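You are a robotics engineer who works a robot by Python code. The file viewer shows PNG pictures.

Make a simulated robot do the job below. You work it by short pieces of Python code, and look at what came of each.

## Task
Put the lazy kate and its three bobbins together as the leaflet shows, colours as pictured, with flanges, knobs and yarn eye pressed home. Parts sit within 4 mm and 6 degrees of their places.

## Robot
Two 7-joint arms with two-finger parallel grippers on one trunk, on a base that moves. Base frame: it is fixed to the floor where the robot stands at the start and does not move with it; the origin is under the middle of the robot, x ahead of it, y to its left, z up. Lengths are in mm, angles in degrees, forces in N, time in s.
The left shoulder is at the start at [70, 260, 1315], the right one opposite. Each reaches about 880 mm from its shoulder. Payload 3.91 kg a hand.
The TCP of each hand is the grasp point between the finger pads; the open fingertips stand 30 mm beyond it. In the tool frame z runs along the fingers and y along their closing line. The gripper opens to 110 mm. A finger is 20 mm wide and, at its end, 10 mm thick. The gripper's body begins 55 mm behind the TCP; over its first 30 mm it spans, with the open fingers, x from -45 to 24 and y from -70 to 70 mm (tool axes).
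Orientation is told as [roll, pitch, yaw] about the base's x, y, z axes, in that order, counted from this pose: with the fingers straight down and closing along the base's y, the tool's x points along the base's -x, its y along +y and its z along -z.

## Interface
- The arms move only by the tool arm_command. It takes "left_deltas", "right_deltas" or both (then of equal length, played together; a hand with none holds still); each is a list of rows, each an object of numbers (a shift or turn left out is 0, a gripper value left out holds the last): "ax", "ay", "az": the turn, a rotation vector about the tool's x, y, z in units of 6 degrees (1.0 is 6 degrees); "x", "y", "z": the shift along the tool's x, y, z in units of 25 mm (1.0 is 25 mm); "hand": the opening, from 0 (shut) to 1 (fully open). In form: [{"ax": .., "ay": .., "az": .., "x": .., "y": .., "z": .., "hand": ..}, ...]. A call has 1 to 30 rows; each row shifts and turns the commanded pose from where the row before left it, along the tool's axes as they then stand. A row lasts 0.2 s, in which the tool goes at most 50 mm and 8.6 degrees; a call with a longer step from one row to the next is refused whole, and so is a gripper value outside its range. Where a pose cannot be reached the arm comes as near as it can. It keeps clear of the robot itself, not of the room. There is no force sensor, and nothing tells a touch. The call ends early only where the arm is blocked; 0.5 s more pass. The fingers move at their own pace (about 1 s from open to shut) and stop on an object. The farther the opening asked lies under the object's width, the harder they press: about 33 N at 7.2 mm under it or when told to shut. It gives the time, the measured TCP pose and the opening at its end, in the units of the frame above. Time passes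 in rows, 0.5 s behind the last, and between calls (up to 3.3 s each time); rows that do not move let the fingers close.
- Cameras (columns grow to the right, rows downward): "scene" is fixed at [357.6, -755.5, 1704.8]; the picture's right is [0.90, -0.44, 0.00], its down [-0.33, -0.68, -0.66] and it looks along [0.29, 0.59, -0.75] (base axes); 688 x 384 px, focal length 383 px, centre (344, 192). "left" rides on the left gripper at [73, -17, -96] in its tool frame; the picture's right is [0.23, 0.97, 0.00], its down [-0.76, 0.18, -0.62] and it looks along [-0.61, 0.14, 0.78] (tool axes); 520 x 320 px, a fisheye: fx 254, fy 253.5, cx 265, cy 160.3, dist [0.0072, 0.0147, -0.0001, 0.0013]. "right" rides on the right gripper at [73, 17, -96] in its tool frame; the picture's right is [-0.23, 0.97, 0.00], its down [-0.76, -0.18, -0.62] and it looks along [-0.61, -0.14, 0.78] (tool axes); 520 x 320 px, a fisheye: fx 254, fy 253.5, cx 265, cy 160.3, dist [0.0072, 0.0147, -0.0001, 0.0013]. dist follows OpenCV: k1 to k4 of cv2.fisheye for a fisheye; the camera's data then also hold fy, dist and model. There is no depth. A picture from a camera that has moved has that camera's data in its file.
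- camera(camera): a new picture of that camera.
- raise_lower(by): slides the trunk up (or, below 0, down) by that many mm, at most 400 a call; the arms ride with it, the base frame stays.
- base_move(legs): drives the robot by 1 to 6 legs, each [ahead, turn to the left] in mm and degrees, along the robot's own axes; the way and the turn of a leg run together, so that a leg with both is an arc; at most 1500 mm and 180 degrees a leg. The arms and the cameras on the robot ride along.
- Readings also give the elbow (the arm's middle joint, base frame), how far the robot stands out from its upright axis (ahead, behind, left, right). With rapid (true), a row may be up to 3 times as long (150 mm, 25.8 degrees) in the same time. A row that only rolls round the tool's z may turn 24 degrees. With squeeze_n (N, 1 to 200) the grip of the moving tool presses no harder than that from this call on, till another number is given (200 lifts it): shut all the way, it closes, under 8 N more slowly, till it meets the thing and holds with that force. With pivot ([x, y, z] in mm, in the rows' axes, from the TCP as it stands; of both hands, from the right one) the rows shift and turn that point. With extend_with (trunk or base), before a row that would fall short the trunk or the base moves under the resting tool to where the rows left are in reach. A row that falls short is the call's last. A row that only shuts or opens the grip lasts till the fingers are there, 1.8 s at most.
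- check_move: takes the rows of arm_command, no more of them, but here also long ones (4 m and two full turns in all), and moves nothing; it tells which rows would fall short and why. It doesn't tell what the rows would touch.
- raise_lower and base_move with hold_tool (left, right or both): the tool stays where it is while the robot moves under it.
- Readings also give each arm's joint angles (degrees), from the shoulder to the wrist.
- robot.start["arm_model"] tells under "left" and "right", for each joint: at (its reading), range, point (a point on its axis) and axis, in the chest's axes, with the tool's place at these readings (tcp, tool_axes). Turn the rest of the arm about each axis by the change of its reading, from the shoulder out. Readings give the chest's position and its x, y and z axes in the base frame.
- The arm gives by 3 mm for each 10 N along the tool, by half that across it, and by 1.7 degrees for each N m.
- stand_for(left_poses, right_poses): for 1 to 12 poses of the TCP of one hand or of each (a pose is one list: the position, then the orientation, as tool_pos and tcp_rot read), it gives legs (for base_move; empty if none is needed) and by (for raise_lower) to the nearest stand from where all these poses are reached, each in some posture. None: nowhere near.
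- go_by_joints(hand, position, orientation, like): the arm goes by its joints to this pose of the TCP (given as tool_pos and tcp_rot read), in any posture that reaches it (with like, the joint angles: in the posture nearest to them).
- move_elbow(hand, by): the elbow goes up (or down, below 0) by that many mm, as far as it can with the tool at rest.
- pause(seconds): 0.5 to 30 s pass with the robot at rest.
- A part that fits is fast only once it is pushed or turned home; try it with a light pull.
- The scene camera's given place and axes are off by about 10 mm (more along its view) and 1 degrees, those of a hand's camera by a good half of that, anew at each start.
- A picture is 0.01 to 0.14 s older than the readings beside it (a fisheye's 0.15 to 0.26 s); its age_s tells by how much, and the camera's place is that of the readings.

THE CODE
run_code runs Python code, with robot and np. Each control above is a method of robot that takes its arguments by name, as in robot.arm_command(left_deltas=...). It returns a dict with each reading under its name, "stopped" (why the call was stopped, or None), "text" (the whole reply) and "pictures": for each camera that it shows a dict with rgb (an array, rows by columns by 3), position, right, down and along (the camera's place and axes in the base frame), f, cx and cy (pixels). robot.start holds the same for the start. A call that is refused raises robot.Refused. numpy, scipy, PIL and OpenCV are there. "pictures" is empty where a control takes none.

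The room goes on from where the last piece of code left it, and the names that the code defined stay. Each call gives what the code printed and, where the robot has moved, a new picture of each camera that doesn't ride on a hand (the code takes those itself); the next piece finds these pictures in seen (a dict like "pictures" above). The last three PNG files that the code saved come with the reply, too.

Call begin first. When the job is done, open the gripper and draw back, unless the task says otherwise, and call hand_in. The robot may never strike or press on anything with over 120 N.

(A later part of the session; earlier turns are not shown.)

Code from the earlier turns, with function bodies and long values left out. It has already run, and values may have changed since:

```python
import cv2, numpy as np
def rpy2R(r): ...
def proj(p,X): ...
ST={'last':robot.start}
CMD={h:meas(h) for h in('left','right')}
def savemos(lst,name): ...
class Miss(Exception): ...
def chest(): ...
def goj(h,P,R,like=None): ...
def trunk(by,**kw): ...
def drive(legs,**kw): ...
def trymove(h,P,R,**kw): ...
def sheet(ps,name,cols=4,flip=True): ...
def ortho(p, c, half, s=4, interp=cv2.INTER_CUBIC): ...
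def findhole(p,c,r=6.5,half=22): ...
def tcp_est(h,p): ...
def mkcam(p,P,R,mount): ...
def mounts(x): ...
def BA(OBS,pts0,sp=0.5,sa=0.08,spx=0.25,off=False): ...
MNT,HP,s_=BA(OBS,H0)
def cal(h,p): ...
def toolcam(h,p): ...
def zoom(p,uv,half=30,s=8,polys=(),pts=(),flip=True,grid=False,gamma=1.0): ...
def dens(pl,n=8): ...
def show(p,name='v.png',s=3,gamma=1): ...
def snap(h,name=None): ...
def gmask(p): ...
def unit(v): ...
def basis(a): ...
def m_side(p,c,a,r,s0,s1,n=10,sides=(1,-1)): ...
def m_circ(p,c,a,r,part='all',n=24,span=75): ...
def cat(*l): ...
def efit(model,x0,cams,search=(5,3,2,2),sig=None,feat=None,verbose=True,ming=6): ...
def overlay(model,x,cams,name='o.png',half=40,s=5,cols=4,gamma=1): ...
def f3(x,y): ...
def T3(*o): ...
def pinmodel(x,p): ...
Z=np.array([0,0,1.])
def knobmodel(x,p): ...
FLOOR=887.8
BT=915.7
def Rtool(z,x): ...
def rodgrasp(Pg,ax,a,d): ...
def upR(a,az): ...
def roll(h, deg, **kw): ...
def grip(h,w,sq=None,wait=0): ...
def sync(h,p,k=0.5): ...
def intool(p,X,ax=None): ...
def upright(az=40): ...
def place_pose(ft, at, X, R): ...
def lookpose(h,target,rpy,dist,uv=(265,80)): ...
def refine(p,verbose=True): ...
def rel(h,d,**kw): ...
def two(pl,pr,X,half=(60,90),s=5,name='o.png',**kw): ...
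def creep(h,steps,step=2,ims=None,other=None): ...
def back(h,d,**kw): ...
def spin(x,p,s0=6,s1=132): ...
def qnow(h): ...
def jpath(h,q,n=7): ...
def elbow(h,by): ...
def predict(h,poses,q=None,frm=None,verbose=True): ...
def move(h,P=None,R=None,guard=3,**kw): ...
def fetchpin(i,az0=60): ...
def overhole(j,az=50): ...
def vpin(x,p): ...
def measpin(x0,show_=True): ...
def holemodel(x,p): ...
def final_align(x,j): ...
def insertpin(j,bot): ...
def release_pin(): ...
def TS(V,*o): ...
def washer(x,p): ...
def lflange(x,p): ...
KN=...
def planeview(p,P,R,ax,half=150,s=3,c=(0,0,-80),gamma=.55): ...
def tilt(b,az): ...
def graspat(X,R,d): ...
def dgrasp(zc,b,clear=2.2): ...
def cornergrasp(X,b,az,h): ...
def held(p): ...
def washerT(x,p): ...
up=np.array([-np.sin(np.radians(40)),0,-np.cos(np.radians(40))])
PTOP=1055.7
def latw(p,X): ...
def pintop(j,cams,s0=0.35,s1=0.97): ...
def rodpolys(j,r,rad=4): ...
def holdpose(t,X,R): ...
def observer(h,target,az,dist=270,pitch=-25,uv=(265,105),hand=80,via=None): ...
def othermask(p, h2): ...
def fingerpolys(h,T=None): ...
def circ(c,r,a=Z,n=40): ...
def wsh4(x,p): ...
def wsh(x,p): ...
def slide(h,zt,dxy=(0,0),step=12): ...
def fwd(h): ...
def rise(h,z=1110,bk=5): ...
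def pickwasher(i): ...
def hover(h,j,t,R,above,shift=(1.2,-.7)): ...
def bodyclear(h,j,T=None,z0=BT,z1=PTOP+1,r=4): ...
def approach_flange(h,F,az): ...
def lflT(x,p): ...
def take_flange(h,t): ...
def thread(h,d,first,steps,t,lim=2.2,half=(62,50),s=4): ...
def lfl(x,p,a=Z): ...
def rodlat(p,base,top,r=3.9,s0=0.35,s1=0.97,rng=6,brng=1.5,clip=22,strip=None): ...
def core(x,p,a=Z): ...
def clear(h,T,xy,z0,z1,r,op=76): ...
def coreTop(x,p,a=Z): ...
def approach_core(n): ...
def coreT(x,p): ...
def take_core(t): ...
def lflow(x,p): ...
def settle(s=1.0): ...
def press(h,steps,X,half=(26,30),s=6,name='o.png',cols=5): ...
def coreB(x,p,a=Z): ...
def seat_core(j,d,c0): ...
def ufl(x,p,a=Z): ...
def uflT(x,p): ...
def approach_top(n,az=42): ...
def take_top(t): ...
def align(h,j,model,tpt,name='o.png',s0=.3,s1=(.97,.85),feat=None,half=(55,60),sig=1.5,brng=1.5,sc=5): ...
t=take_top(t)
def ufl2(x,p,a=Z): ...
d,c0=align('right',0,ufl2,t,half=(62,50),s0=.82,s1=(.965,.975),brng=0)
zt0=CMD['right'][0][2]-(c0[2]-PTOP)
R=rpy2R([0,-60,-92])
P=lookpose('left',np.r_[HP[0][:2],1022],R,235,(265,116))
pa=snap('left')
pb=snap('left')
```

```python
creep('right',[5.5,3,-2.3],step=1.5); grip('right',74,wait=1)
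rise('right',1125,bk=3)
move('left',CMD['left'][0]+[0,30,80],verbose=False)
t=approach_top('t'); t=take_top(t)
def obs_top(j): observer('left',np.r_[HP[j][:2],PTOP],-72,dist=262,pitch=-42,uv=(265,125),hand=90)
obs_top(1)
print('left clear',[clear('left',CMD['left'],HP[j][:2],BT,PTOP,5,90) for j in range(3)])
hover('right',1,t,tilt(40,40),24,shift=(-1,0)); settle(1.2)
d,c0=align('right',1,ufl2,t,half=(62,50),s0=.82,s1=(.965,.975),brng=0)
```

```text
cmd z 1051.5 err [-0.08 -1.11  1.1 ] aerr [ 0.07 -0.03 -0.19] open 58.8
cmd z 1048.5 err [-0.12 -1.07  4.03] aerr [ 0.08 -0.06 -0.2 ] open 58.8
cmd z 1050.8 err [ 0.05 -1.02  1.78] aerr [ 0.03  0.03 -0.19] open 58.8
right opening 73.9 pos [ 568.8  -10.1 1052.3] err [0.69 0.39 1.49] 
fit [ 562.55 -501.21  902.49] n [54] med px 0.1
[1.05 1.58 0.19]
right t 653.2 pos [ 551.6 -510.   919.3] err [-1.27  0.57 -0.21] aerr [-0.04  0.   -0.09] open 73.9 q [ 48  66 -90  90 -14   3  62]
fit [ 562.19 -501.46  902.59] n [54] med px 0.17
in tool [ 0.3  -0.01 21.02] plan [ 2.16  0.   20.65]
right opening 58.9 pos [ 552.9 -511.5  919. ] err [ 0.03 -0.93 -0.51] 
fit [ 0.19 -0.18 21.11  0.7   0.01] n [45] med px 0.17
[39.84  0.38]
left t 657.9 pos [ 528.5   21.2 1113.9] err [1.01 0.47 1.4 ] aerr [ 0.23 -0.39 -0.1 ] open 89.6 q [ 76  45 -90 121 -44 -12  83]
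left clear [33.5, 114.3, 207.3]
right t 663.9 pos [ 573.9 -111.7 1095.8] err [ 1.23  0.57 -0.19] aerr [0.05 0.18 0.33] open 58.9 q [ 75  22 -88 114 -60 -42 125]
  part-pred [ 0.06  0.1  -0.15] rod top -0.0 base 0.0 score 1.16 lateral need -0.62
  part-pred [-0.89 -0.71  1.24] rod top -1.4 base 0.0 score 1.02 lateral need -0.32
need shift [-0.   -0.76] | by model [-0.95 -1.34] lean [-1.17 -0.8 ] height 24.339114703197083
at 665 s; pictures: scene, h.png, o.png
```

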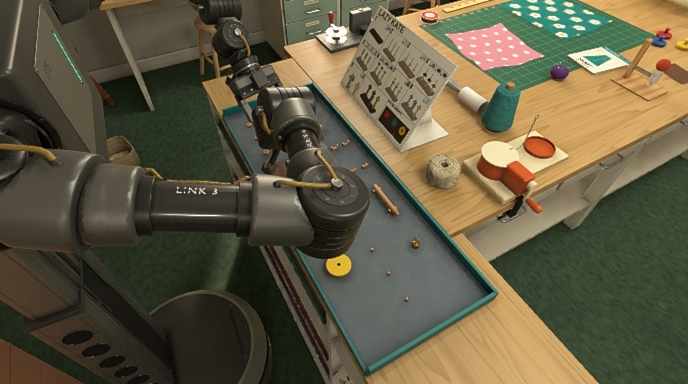

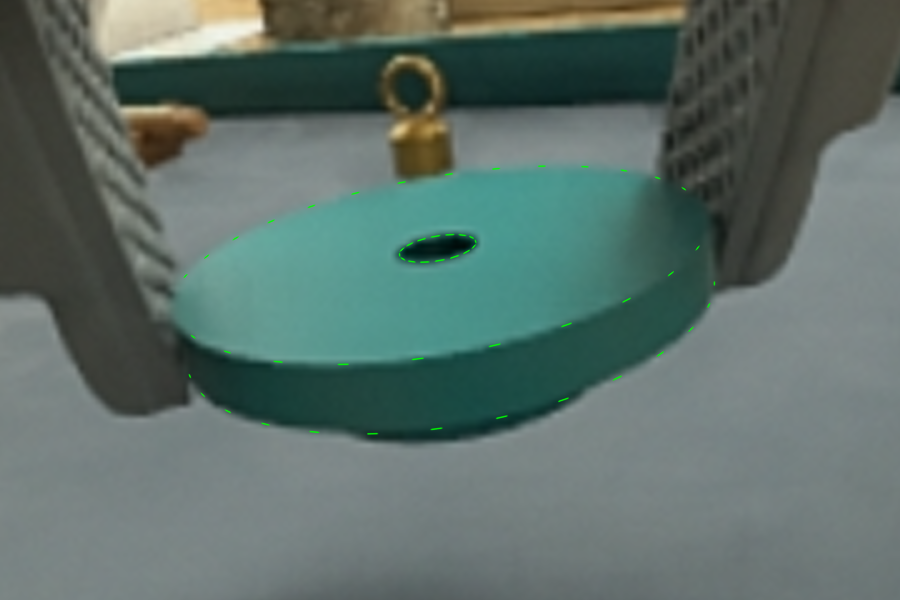

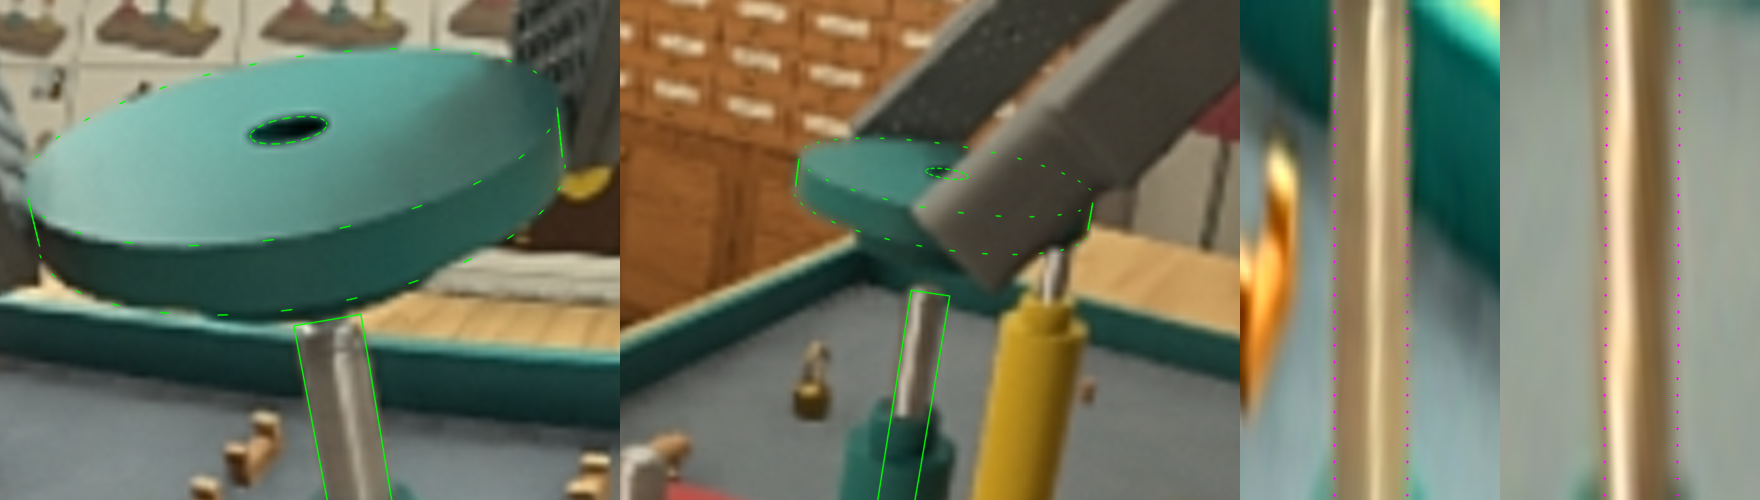

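```python
def seat_top(j,d,c0):
    zt0=CMD['right'][0][2]-(c0[2]-PTOP)
    assert thread('right',d,c0[2]-PTOP-15.5,[6,3,2.5,3,4],t,lim=2.8)
    zh=zt0-19.0  # home
    press('right',[CMD['right'][0][2]-zh-6,3,3,2,3,3],np.r_[HP[j][:2],1026],half=(36,26),s=5,cols=3,name='p.png')
    rel('right',[0,0,7.5],step=3,hold=2,verbose=False); pa=snap('left')
    rel('right',[0,0,5.5],step=1.5,hold=3); pb=snap('left')
    savemos([[zoom(p,proj(p,np.r_[HP[j][:2],985]),(50,75),6,gamma=.8) for p in(pa,pb)]],'q.png')
seat_top(1,np.array([.4,-.5]),c0)
```

```text
right t 666.9 pos [ 573.9 -112.5 1086.8] err [ 0.83  0.27 -0.35] aerr [0.05 0.18 0.33] open 58.9 q [ 73  22 -88 113 -58 -43 123]
cmd z 1081.2 err [1.02 1.08 1.02] aerr [0.09 0.14 0.28] open 58.9
cmd z 1078.2 err [0.83 0.97 1.66] aerr [0.09 0.2  0.32] open 58.9
cmd z 1075.7 err [0.77 0.94 2.08] aerr [0.1  0.19 0.34] open 58.9
cmd z 1072.7 err [0.72 0.   1.31] aerr [0.04 0.23 0.32] open 58.9
cmd z 1068.7 err [0.62 0.14 2.93] aerr [0.08 0.17 0.35] open 58.9
LAG
Traceback (most recent call last):
  File "code107", line 10, in <module>
    seat_top(1,np.array([.4,-.5]),c0)
    ~~~~~~~~^^^^^^^^^^^^^^^^^^^^^^^^^
  File "code107", line 4, in seat_top
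    assert thread('right',d,c0[2]-PTOP-15.5,[6,3,2.5,3,4],t,lim=2.8)
           ~~~~~~^^^^^^^^^^^^^^^^^^^^^^^^^^^^^^^^^^^^^^^^^^^^^^^^^^^
AssertionError
at 672 s; pictures: scene, o.png
```

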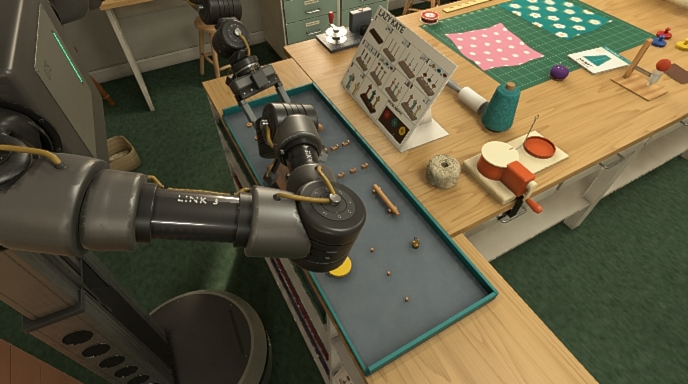

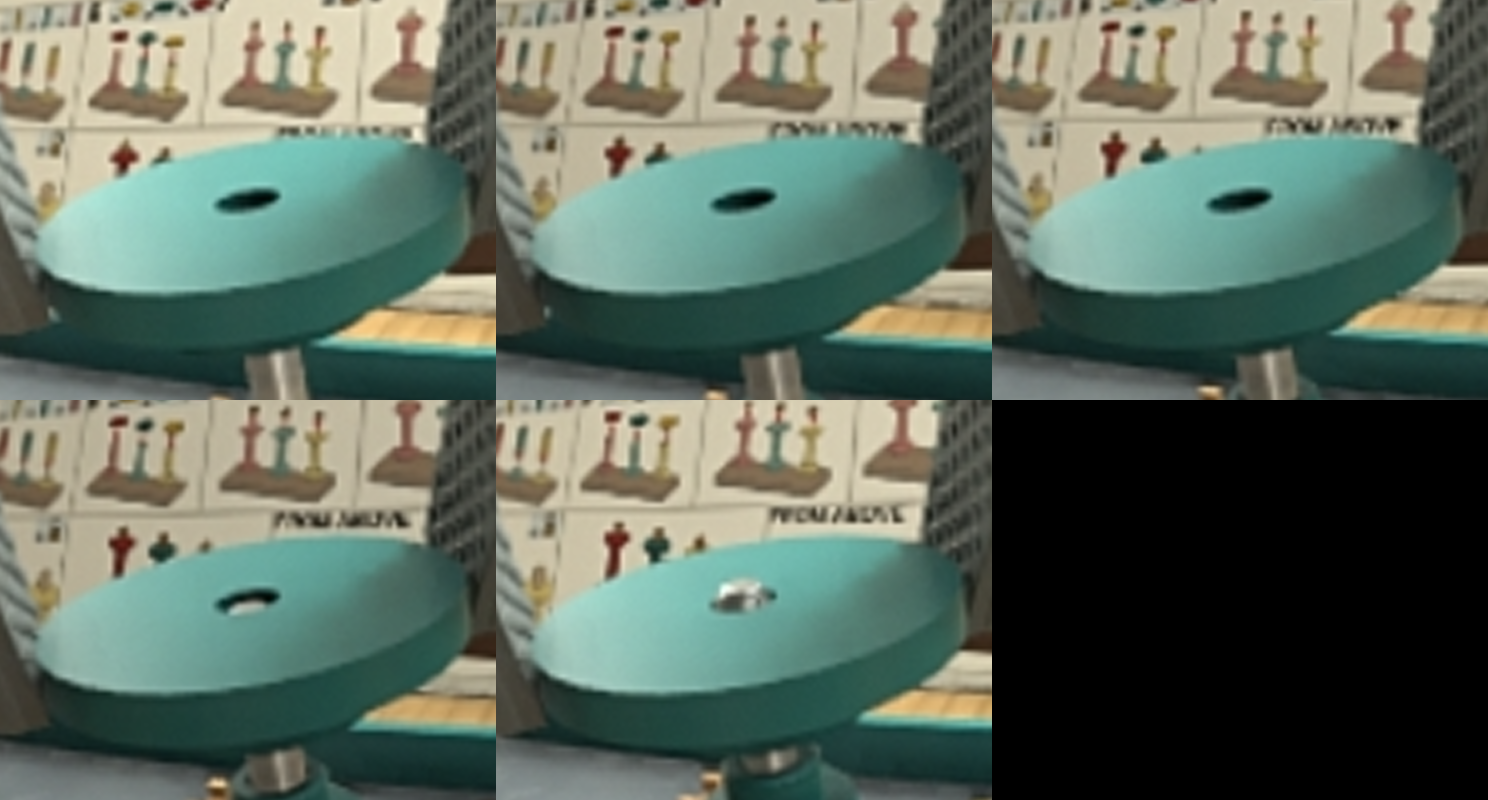

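```python
def press_top(j,zh=1051.3):
    press('right',[CMD['right'][0][2]-zh-6,3,3,2,3,3],np.r_[HP[j][:2],1026],half=(36,26),s=5,cols=3,name='p.png')
    rel('right',[0,0,7.5],step=3,hold=2,verbose=False); pa=snap('left')
    rel('right',[0,0,5.5],step=1.5,hold=3); pb=snap('left')
    savemos([[zoom(p,proj(p,np.r_[HP[j][:2],985]),(50,75),6,gamma=.8) for p in(pa,pb)]],'q.png')
press_top(1)
```

```text
cmd z 1057.3 tcp z 1058.3 err [0.36 0.34 0.95] aerr [0.08 0.21 0.35] open 58.9
cmd z 1054.3 tcp z 1054.6 err [ 0.34 -0.1   0.27] aerr [0.04 0.17 0.32] open 58.9
cmd z 1051.3 tcp z 1053.1 err [0.76 0.2  1.83] aerr [0.25 0.06 0.32] open 58.9
cmd z 1049.3 tcp z 1053.0 err [ 0.34 -0.25  3.72] aerr [ 0.2  -0.14  0.27] open 58.9
cmd z 1046.3 tcp z 1052.8 err [0.65 0.92 6.55] aerr [ 0.27 -0.23  0.28] open 58.9
cmd z 1043.3 tcp z 1052.0 err [0.37 0.27 8.75] aerr [ 0.52 -0.48  0.16] open 58.9
right t 682.1 pos [ 573.1 -112.3 1057.7] err [0.03 0.47 1.4 ] aerr [0.24 0.07 0.29] open 58.9 q [ 70  23 -89 111 -52 -45 116]
at 682 s; pictures: scene, p.png, q.png
```

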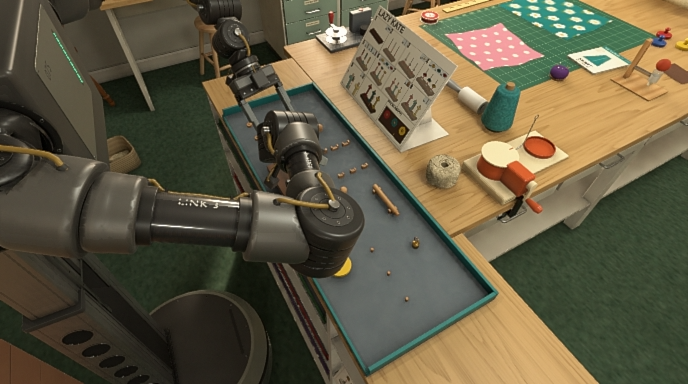

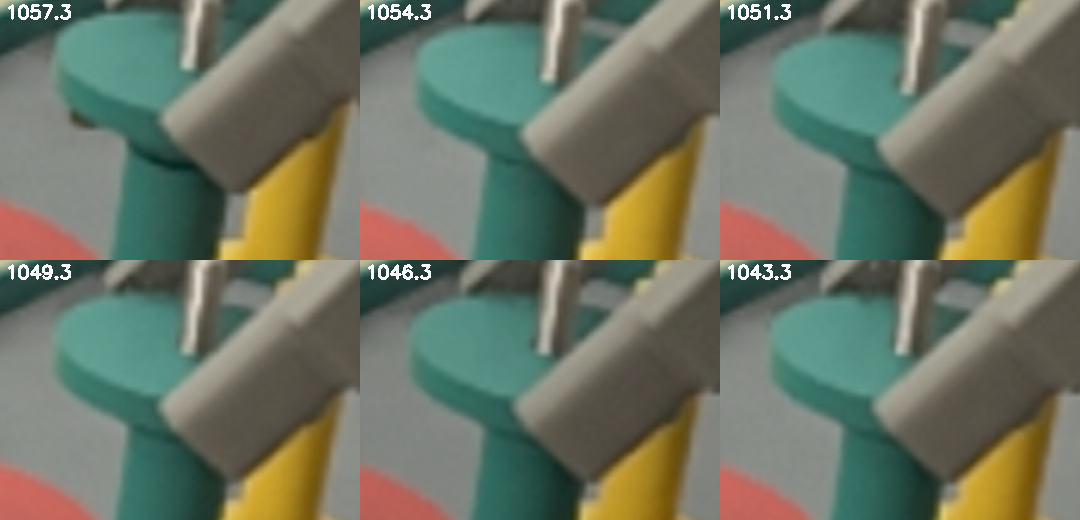

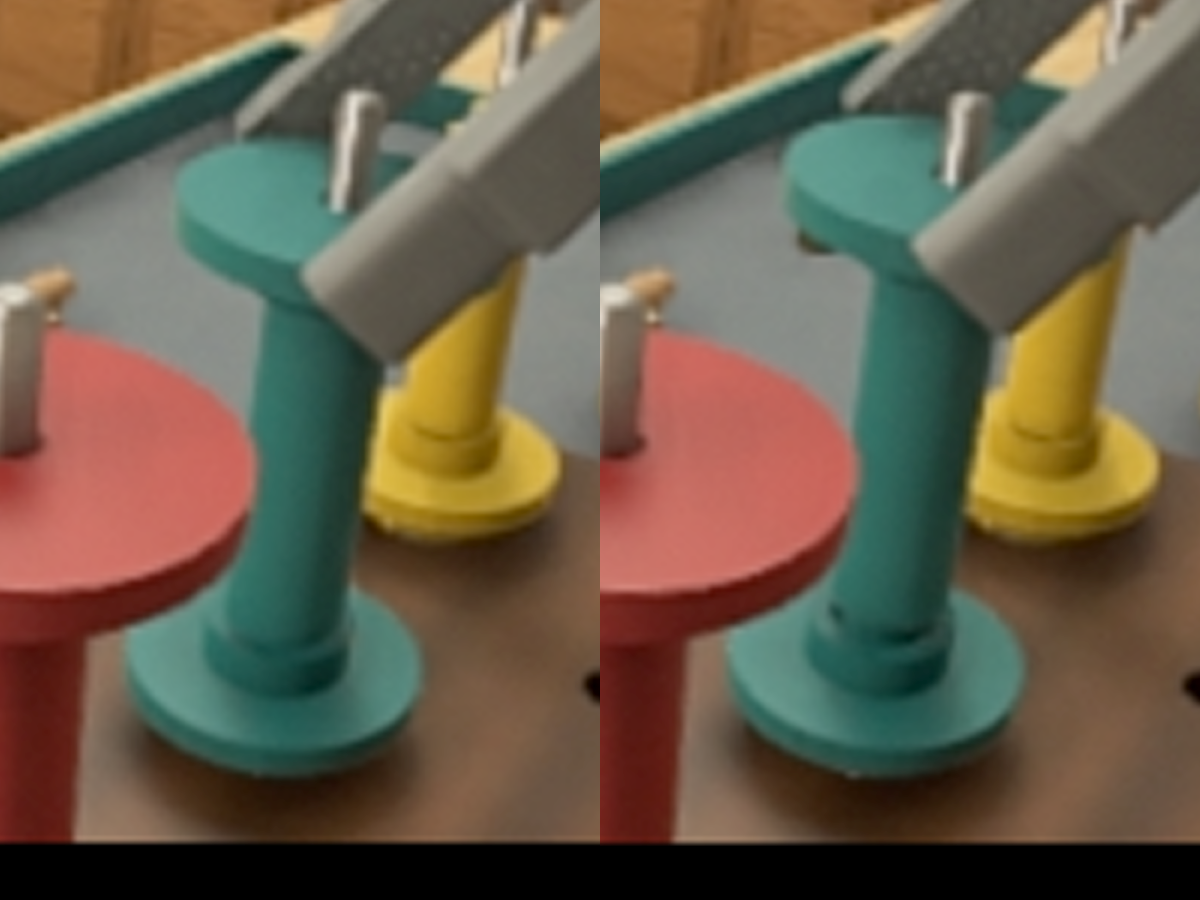

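```python
creep('right',[5.5,2.5,-2],step=1.5); grip('right',74,wait=1)
rise('right',1125,bk=3)
t=approach_top('y'); t=take_top(t)
obs_top(2)
print('left clear',[clear('left',CMD['left'],HP[j][:2],BT,PTOP,5,90) for j in range(3)])
hover('right',2,t,tilt(40,40),24,shift=(-1,0)); settle(1.2)
d,c0=align('right',2,ufl2,t,half=(62,50),s0=.82,s1=(.965,.975),brng=0)
```

```text
cmd z 1050.8 err [0.76 0.52 1.9 ] aerr [0.18 0.1  0.3 ] open 58.9
cmd z 1048.3 err [0.96 0.53 4.2 ] aerr [ 0.19 -0.01  0.26] open 58.9
cmd z 1050.3 err [0.94 0.44 2.05] aerr [0.07 0.1  0.35] open 58.9
right opening 73.7 pos [ 574.  -112.4 1051.3] err [0.93 0.37 1.  ] 
fit [ 550.05 -335.51  903.19] n [54] med px 0.15
[-0.97  0.5   0.89]
right t 693.6 pos [ 541.7 -343.4  919.5] err [-0.68  0.39 -0.01] aerr [0.1  0.14 0.17] open 73.7 q [ 45  54 -87 104 -16 -23  67]
fit [ 549.7  -335.43  902.29] n [54] med px 0.17
in tool [ 2.2   0.3  20.45] plan [ 2.16  0.   20.65]
right opening 58.5 pos [ 541.9 -343.5  919.3] err [-0.48  0.29 -0.21] 
fit [ 1.36 -0.08 20.72  0.69  0.01] n [44] med px 0.17
[39.82  0.34]
left t 698.0 pos [ 534.2  -79.6 1111.8] err [-0.05 -0.17 -0.7 ] aerr [ 0.21 -0.32 -0.17] open 89.6 q [ 77  29 -91 115 -45 -19  91]
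left clear [65.6, 33.4, 114.3]
right t 702.9 pos [ 581.9 -210.7 1097.3] err [1.54 1.07 0.85] aerr [0.24 0.2  0.06] open 58.5 q [ 72  38 -84 119 -55 -36 113]
  part-pred [-0.3  -0.18  0.11] rod top 1.0 base 0.0 score 1.17 lateral need 0.30
  part-pred [ 0.75 -2.07 -0.88] rod top -0.8 base 0.0 score 1.18 lateral need -0.73
need shift [-0.74 -0.14] | by model [-0.89 -0.22] lean [-1.09  0.47] height 24.40549167198742
at 704 s; pictures: scene, h.png, o.png
```

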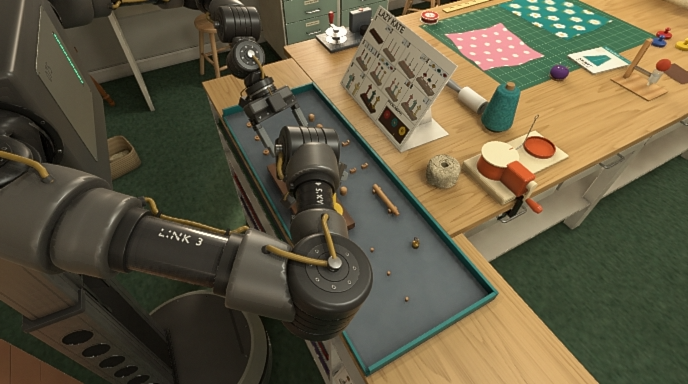

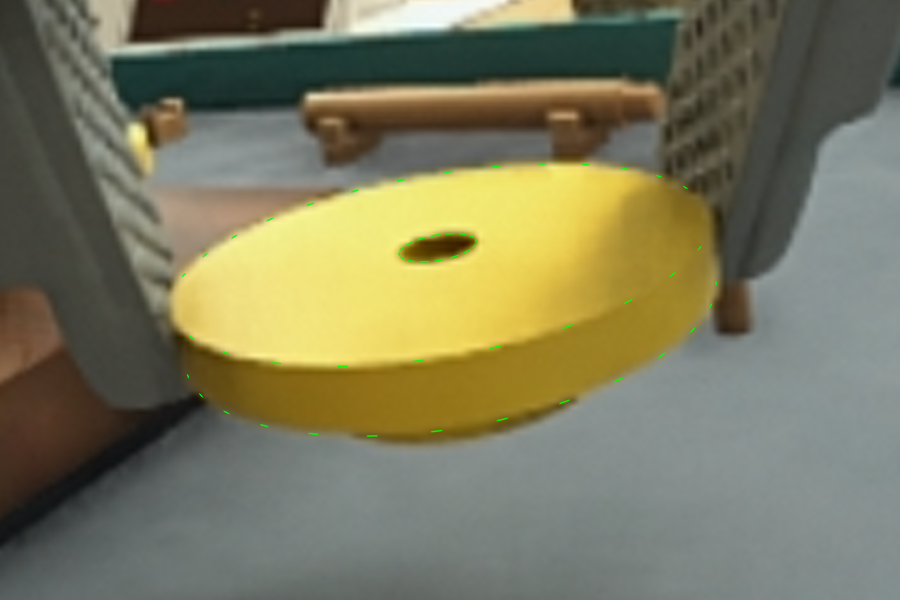

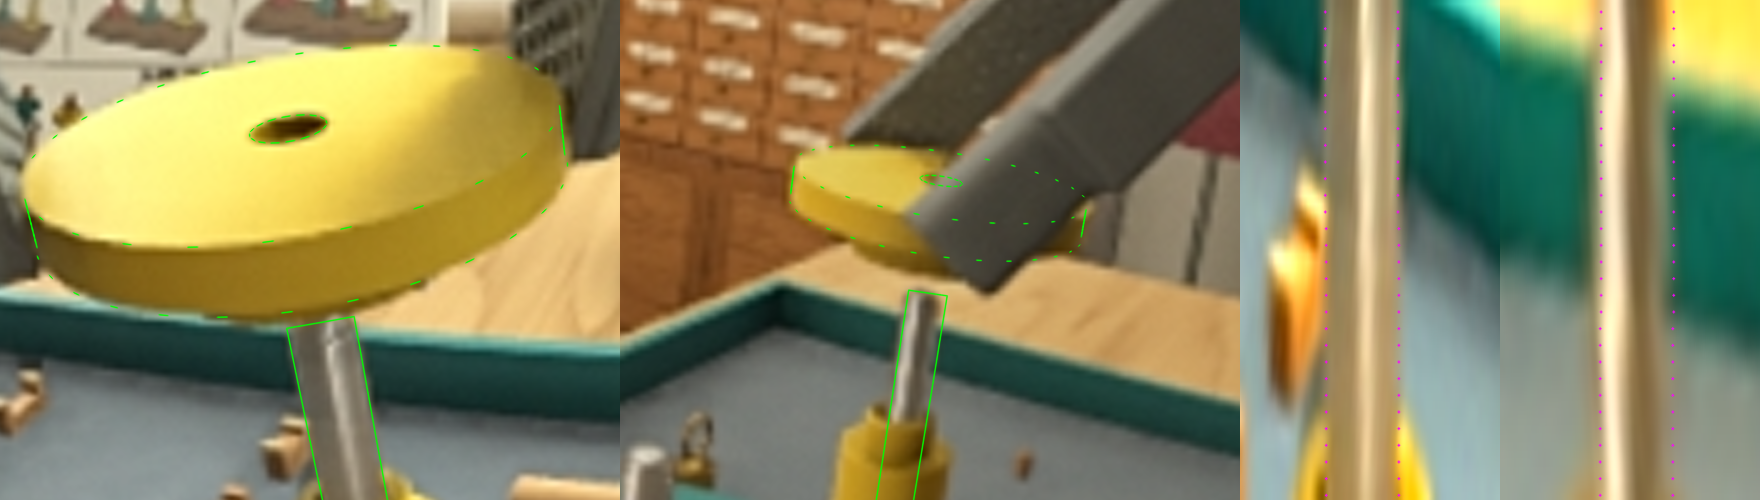

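```python
ok=thread('right',np.array([-.25,0]),c0[2]-PTOP-15.5,[6,3,2.5,3,4],t,lim=3.2)
if ok: press_top(2)
```

```text
right t 705.3 pos [ 581.5 -210.  1087.4] err [ 1.39  1.77 -0.14] aerr [0.24 0.2  0.06] open 58.5 q [ 70  38 -84 118 -53 -37 111]
cmd z 1081.5 err [ 0.29  0.46 -0.23] aerr [0.23 0.18 0.05] open 58.5
cmd z 1078.5 err [1.24 0.97 0.42] aerr [0.22 0.17 0.05] open 58.5
cmd z 1076.0 err [2.58 1.52 0.61] aerr [0.23 0.19 0.05] open 58.5
cmd z 1073.0 err [0.87 0.04 0.39] aerr [0.27 0.18 0.07] open 58.5
cmd z 1069.0 err [0.88 0.43 0.52] aerr [0.24 0.18 0.07] open 58.5
cmd z 1057.3 tcp z 1057.7 err [ 0.81 -0.67  0.44] aerr [0.18 0.23 0.08] open 58.5
cmd z 1054.3 tcp z 1054.9 err [ 1.29 -1.06  0.61] aerr [0.21 0.23 0.02] open 58.5
cmd z 1051.3 tcp z 1053.1 err [1.05 0.18 1.79] aerr [ 0.42 -0.02  0.01] open 58.5
cmd z 1049.3 tcp z 1053.1 err [0.19 0.25 3.82] aerr [ 0.3  -0.24  0.13] open 58.5
cmd z 1046.3 tcp z 1053.3 err [0.25 0.33 6.96] aerr [ 0.54 -0.53  0.04] open 58.5
cmd z 1043.3 tcp z 1052.7 err [-0.42  0.78  9.36] aerr [ 0.54 -0.77 -0.01] open 58.5
right t 721.1 pos [ 580.4 -212.2 1056. ] err [ 0.29 -0.43 -0.3 ] aerr [ 0.06  0.05 -0.04] open 58.5 q [ 66  39 -85 116 -47 -39 104]
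at 721 s; pictures: scene, o.png, p.png, q.png
```

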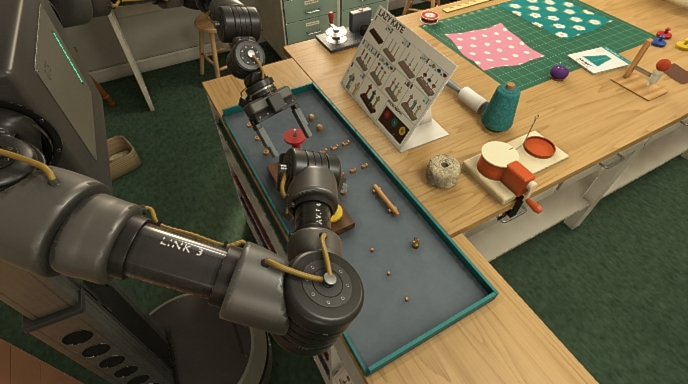

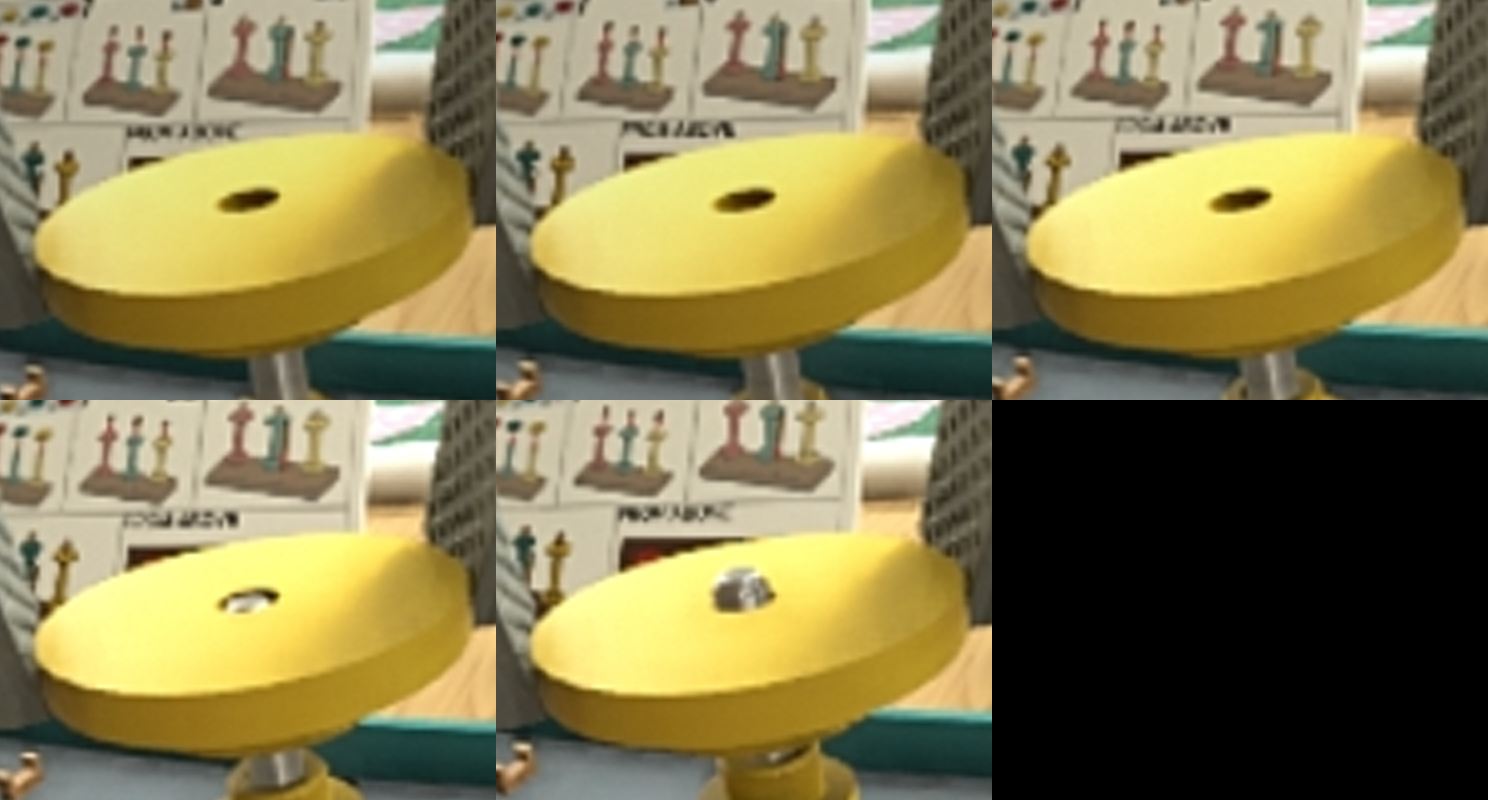

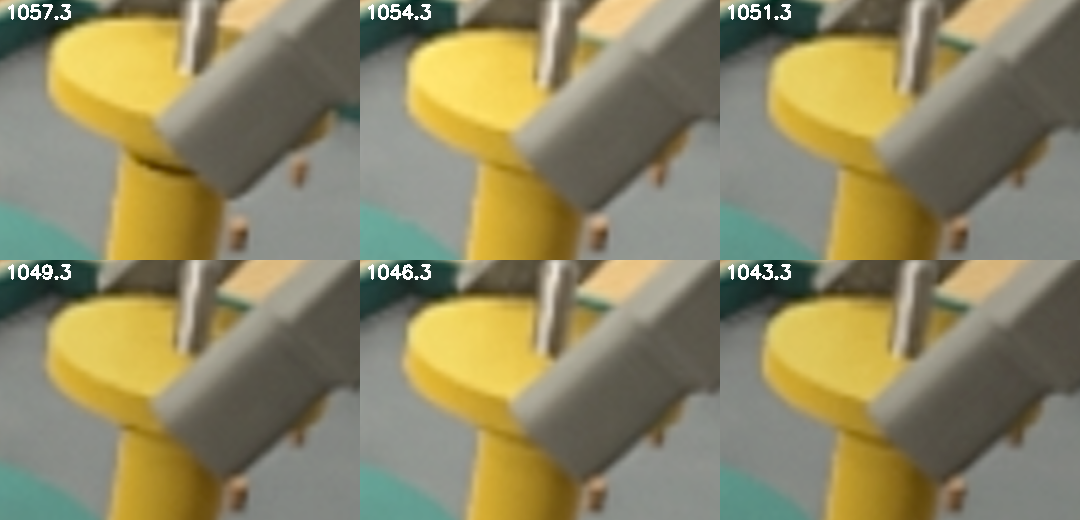

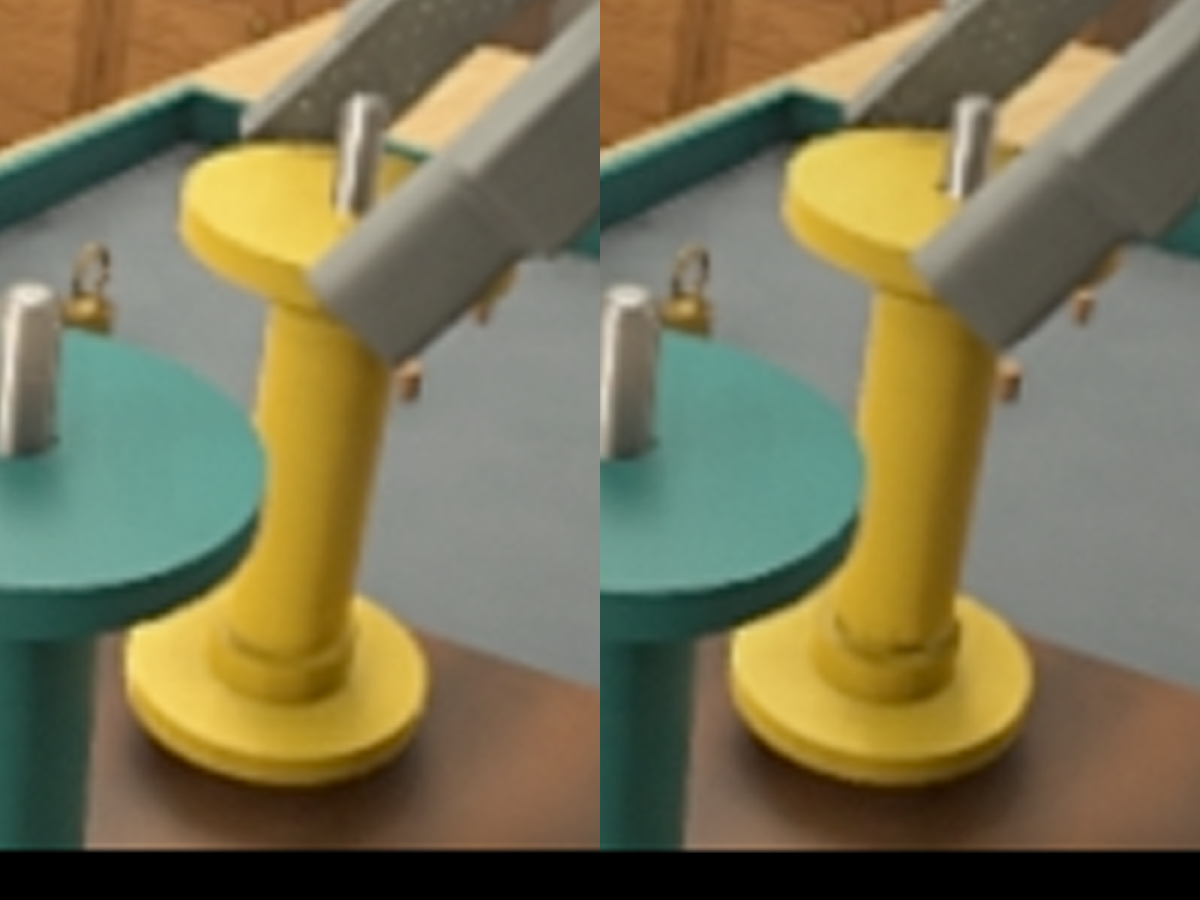

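```python
rel('right',[0,0,3],step=1.5,hold=3); pb=snap('left')
creep('right',[8.3,2,-1.5],step=1.5); grip('right',74,wait=1); pa=snap('left')
rise('right',1125,bk=3)
savemos([[zoom(p,proj(p,np.r_[HP[2][:2],985]),(50,75),6,gamma=.8) for p in(pb,pa)]],'q.png')
```

```text
right t 722.2 pos [ 581.9 -212.  1060.9] err [ 1.79 -0.23  1.6 ] aerr [ 0.19 -0.1   0.06] open 58.5 q [ 66  39 -85 116 -47 -38 104]
cmd z 1051.0 err [0.92 0.12 2.8 ] aerr [ 0.17 -0.02  0.08] open 58.5
cmd z 1049.0 err [ 0.86 -0.2   4.36] aerr [ 0.09 -0.13 -0.05] open 58.5
cmd z 1050.5 err [ 1.01 -0.2   2.85] aerr [ 0.09 -0.12 -0.05] open 58.5
right opening 73.8 pos [ 580.9 -212.1 1050.7] err [ 0.79 -0.33  0.2 ]
at 728 s; pictures: scene, q.png
```

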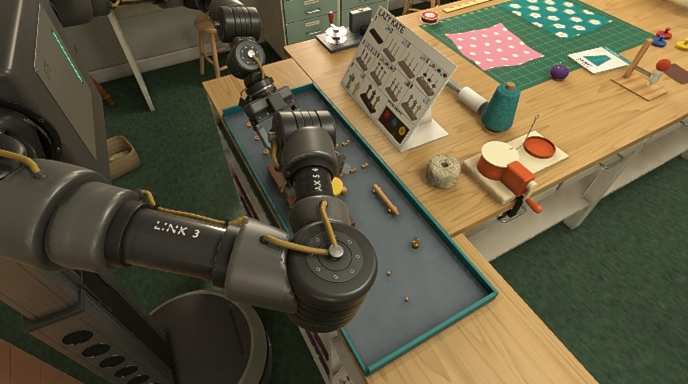

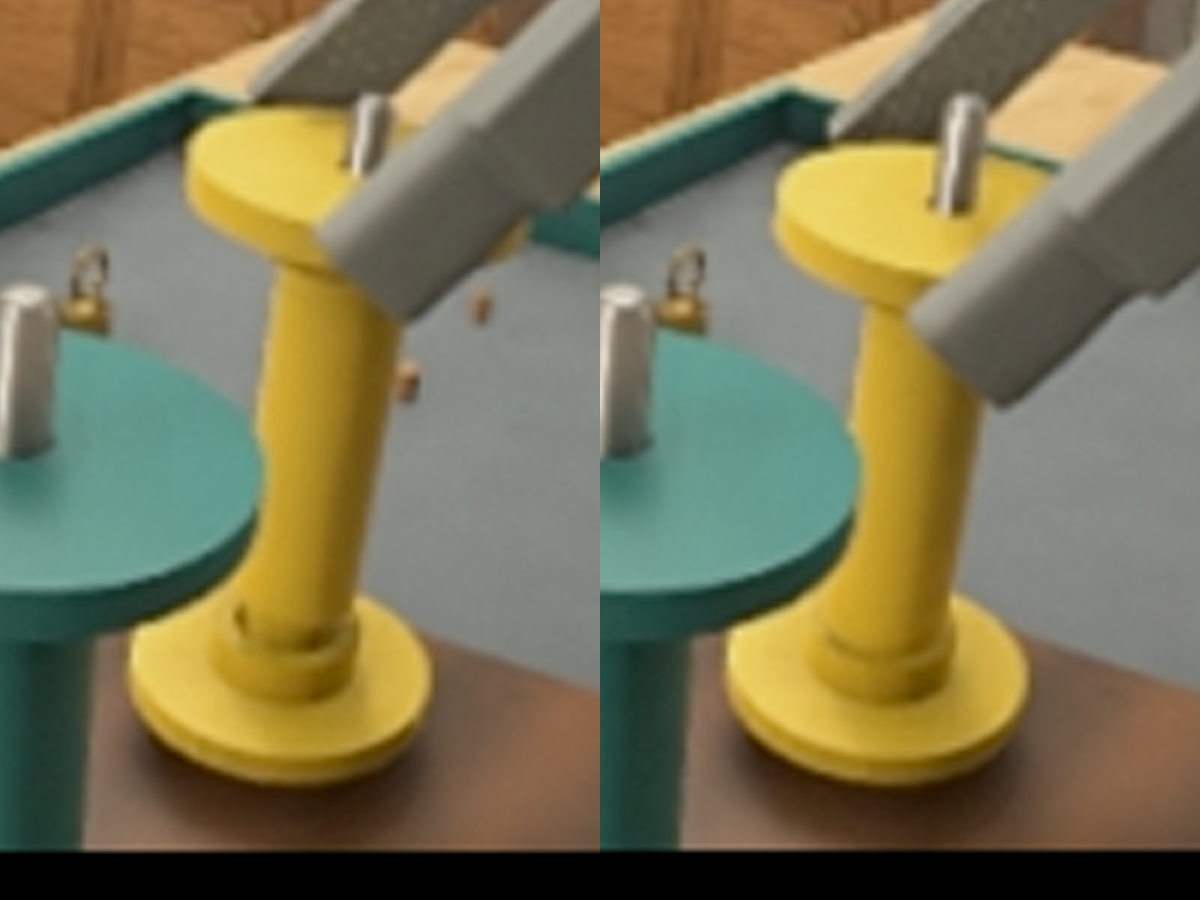

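```python
move('right',[600,-330,1170],[0,-25,80],hand=80,verbose=False)
move('left',CMD['left'][0]+[0,40,40],verbose=False)
def knob(x,p,a=Z):
    c=x[:3]; return cat(m_side(p,c,a,9.9,2,14,8),m_circ(p,c,a,9.9,'near',20,70))
def knobT(x,p): return knob(x,p,unit([-np.sin(x[3]),x[4],-np.cos(x[3])]))
FK=lambda im:im[...,0]-im[...,2]
def approach_knob(K,az,h='left',zt=1130):
    F=np.r_[K[:2],FLOOR]; Pg,R,tF=cornergrasp(F+[0,0,12],40,az,9.8)
    move(h,np.r_[Pg[:2],zt],R,hand=36,verbose=False); move(h,Pg+[0,0,40],hold=3,verbose=False); p0=snap(h); sync(h,p0,.6)
    x=efit(knob,F,[p0],search=(4,3,2),sig=[1.5,1.5,.5],feat=FK); print(x-F)
    move(h,Pg+[0,0,10],step=10,hold=2,verbose=False); sync(h,snap(h),.4)
    move(h,Pg,step=5,hold=2); p1=snap(h)
    x=efit(knob,F,[p1],search=(3,2,2),sig=[1,1,.7],feat=FK); t=intool(p1,x); print('in tool',t,'plan',tF-up*12)
    overlay(knob,x,[p1],half=(70,55),s=6); return t
t=approach_knob(KN[0],-40)
```

```text
fit [710.23 154.68 888.12] n [26] med px 0.09
[ 0.74 -0.86  0.32]
left t 737.2 pos [700.2 162.6 919.6] err [-0.39 -0.42  0.19] aerr [-0.03 -0.11 -0.1 ] open 36.1 q [ 60  38 -94  72 -21  -5  73]
fit [708.99 155.63 886.63] n [18] med px 0.11
in tool [13.06 -0.78 32.63] plan [11.41  0.   31.69]
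at 737 s; pictures: scene, o.png
```

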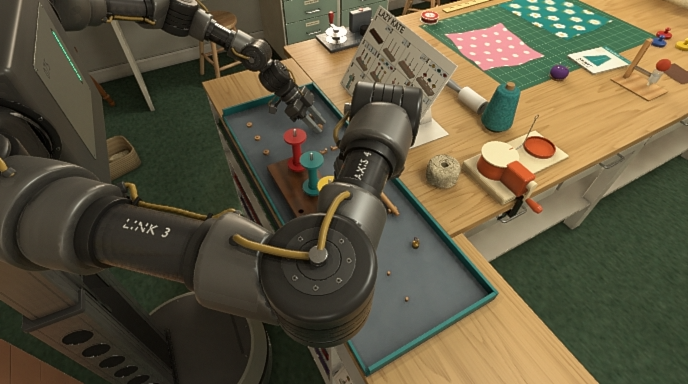

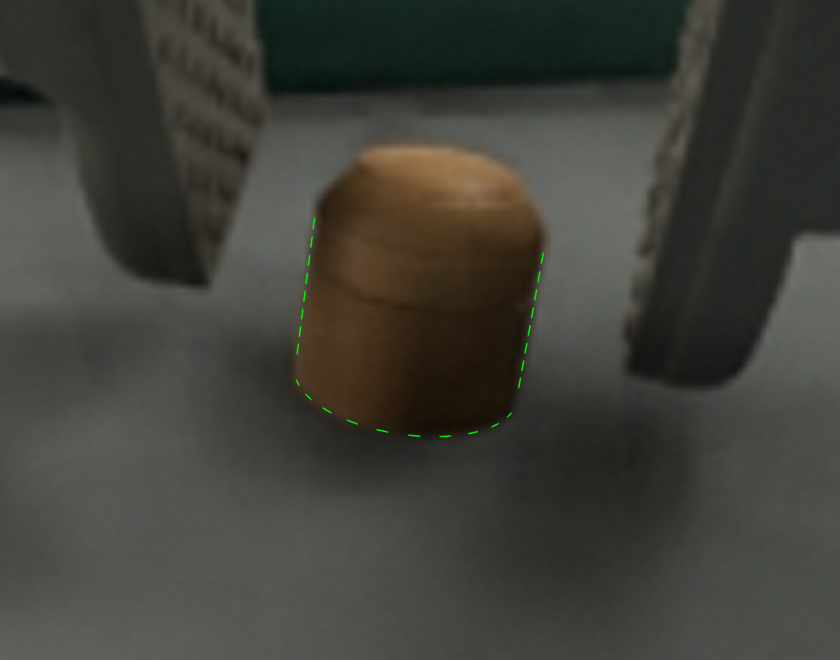

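```python
import inspect
p=snap('left'); show(p,'a.png',2)
```

```text
at 737 s; pictures: a.png
```

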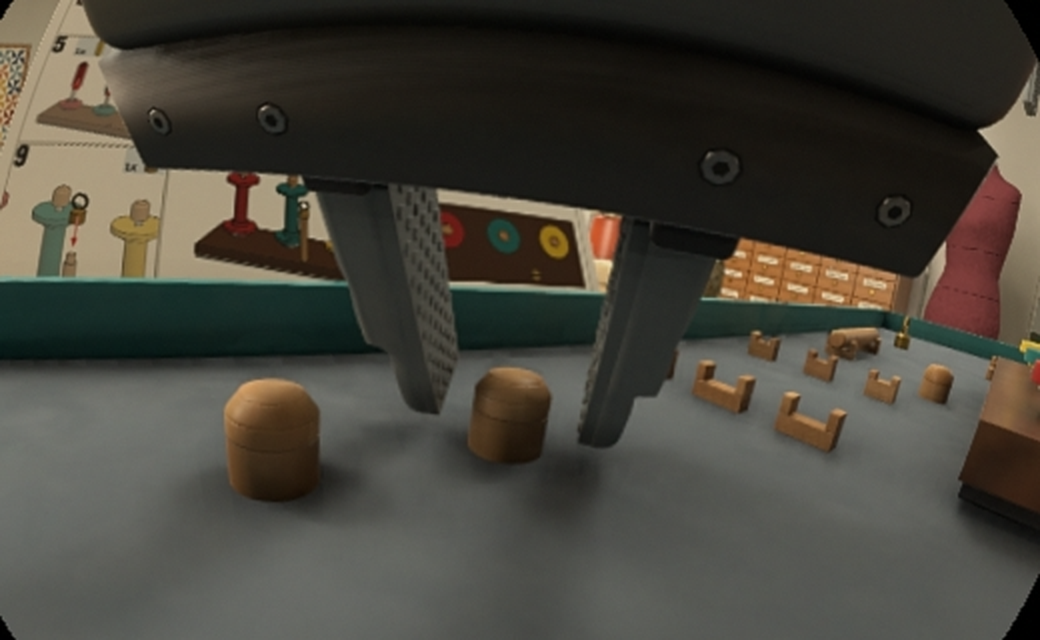

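```python
grip('left',0,sq=200,wait=3); p1=snap('left')
rel('left',[0,0,8],step=3,hold=2); p2=snap('left')
rel('left',[0,0,14],step=5,hold=2); p3=snap('left')
savemos([[zoom(p,proj(held(p),np.array([8,0,26.])),(70,60),4) for p in (p1,p2,p3)]],'o.png')
```

```text
left opening 19.0 pos [700.4 162.7 919.4] err [-0.19 -0.32 -0.01] 
left t 739.9 pos [700.5 163.2 928.5] err [-0.09  0.18  1.09] aerr [-0.03 -0.11 -0.1 ] open 19.0 q [ 61  39 -93  73 -22  -6  73]
left t 741.0 pos [700.9 162.5 941.5] err [ 0.31 -0.52  0.09] aerr [-0.03 -0.11 -0.1 ] open 19.0 q [ 62  40 -93  75 -24  -7  74]
at 741 s; pictures: scene, o.png
```

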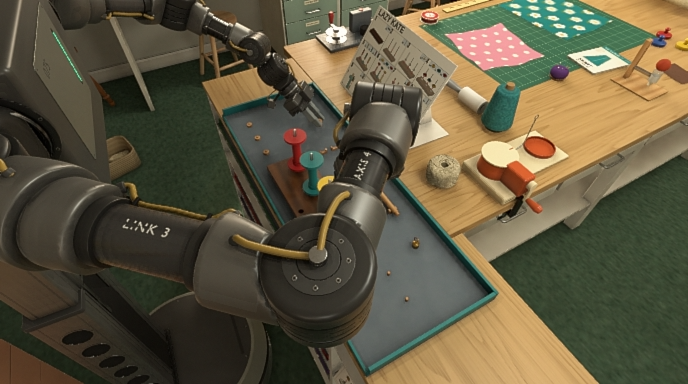

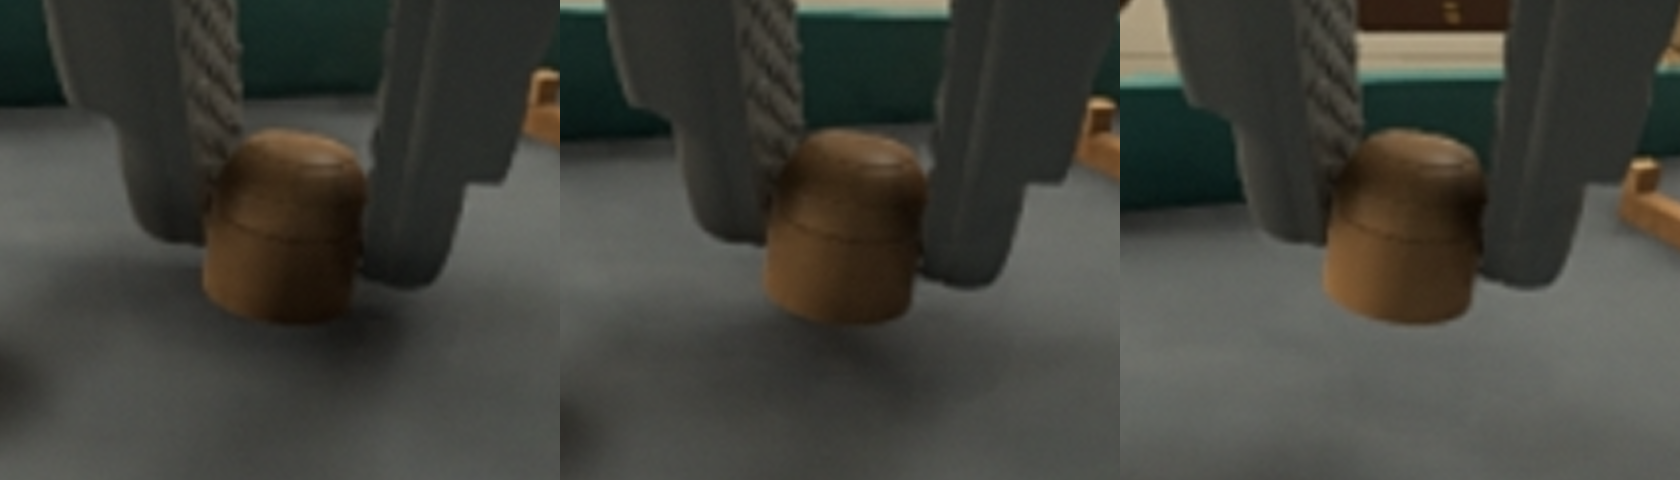

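```python
x0=np.r_[11.4,0,31.7,np.radians(40),0]
q=held(p3); x=efit(knobT,x0,[q],search=(3,2,2),sig=[1,1,1,.05,.05],feat=FK); print(x[:3],np.degrees(x[3:]))
tK=np.array([11.8,-.2,31.8])
move('left',np.r_[CMD['left'][0][:2],1130],verbose=False)
RK=tilt(40,-33)
hover('left',1,tK,RK,18,shift=(0,0))
print(predict('right',[(lookpose('right',np.r_[HP[1][:2],PTOP+10],rpy2R([0,-35,110]),235,(265,125)),rpy2R([0,-35,110]))]))
print(lookpose('right',np.r_[HP[1][:2],PTOP+10],rpy2R([0,-35,110]),235,(265,125)))
print(lookpose('right',np.r_[HP[1][:2],PTOP+10],rpy2R([0,-43,110]),255,(265,125)))
print(lookpose('right',np.r_[HP[1][:2],PTOP+10],rpy2R([0,-25,110]),255,(265,105)))
```

```text
fit [12.11 -0.46 32.04  0.68 -0.01] n [11] med px 0.05
[12.11 -0.46 32.04] [39.19 -0.37]
left t 746.5 pos [ 573.5  -96.7 1105.8] err [-1.11  0.71  0.15] aerr [ 0.01 -0.13 -0.14] open 19.0 q [ 80  14 -93 112 -65 -46 143]
 pred [ 601.14 -197.42 1125.48] [  91.   28. -102.   86.  -55.   28.   45.] worst margin 23
22.833431285585498
[ 601.14 -197.42 1125.48]
[ 607.8  -223.07 1117.64]
[ 600.28 -190.23 1168.19]
at 747 s; pictures: scene
```

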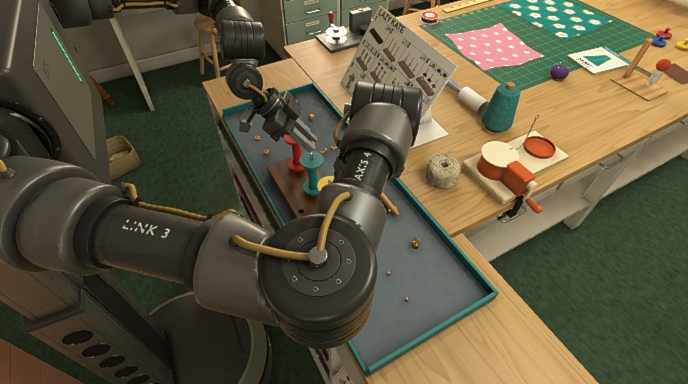

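```python
observer('right',np.r_[HP[1][:2],PTOP+10],110,dist=255,pitch=-43,uv=(265,125))
settle(1.2)
d,c0=align('left',1,knob,tK,s0=.87,s1=(.975,.975),brng=0,feat=FK,half=(50,55))
show(ST['po'],'a.png',2)
```

```text
right t 748.4 pos [ 609.5 -224.4 1118.7] err [ 1.7  -1.33  1.06] aerr [ 0.45 -0.07 -0.21] open 79.8 q [ 81  31 -87  78 -66  31  31]
  part-pred [-0.89  0.26 -0.28] rod top -1.5 base 0.0 score 1.29 lateral need -1.46
  part-pred [0.13 0.14 0.43] rod top -0.0 base 0.0 score 1.54 lateral need -0.09
need shift [ 0.51 -1.89] | by model [ 0.73 -2.19] lean [ 0.41 -1.88] height 17.624581975208002
at 750 s; pictures: scene, o.png, a.png
```

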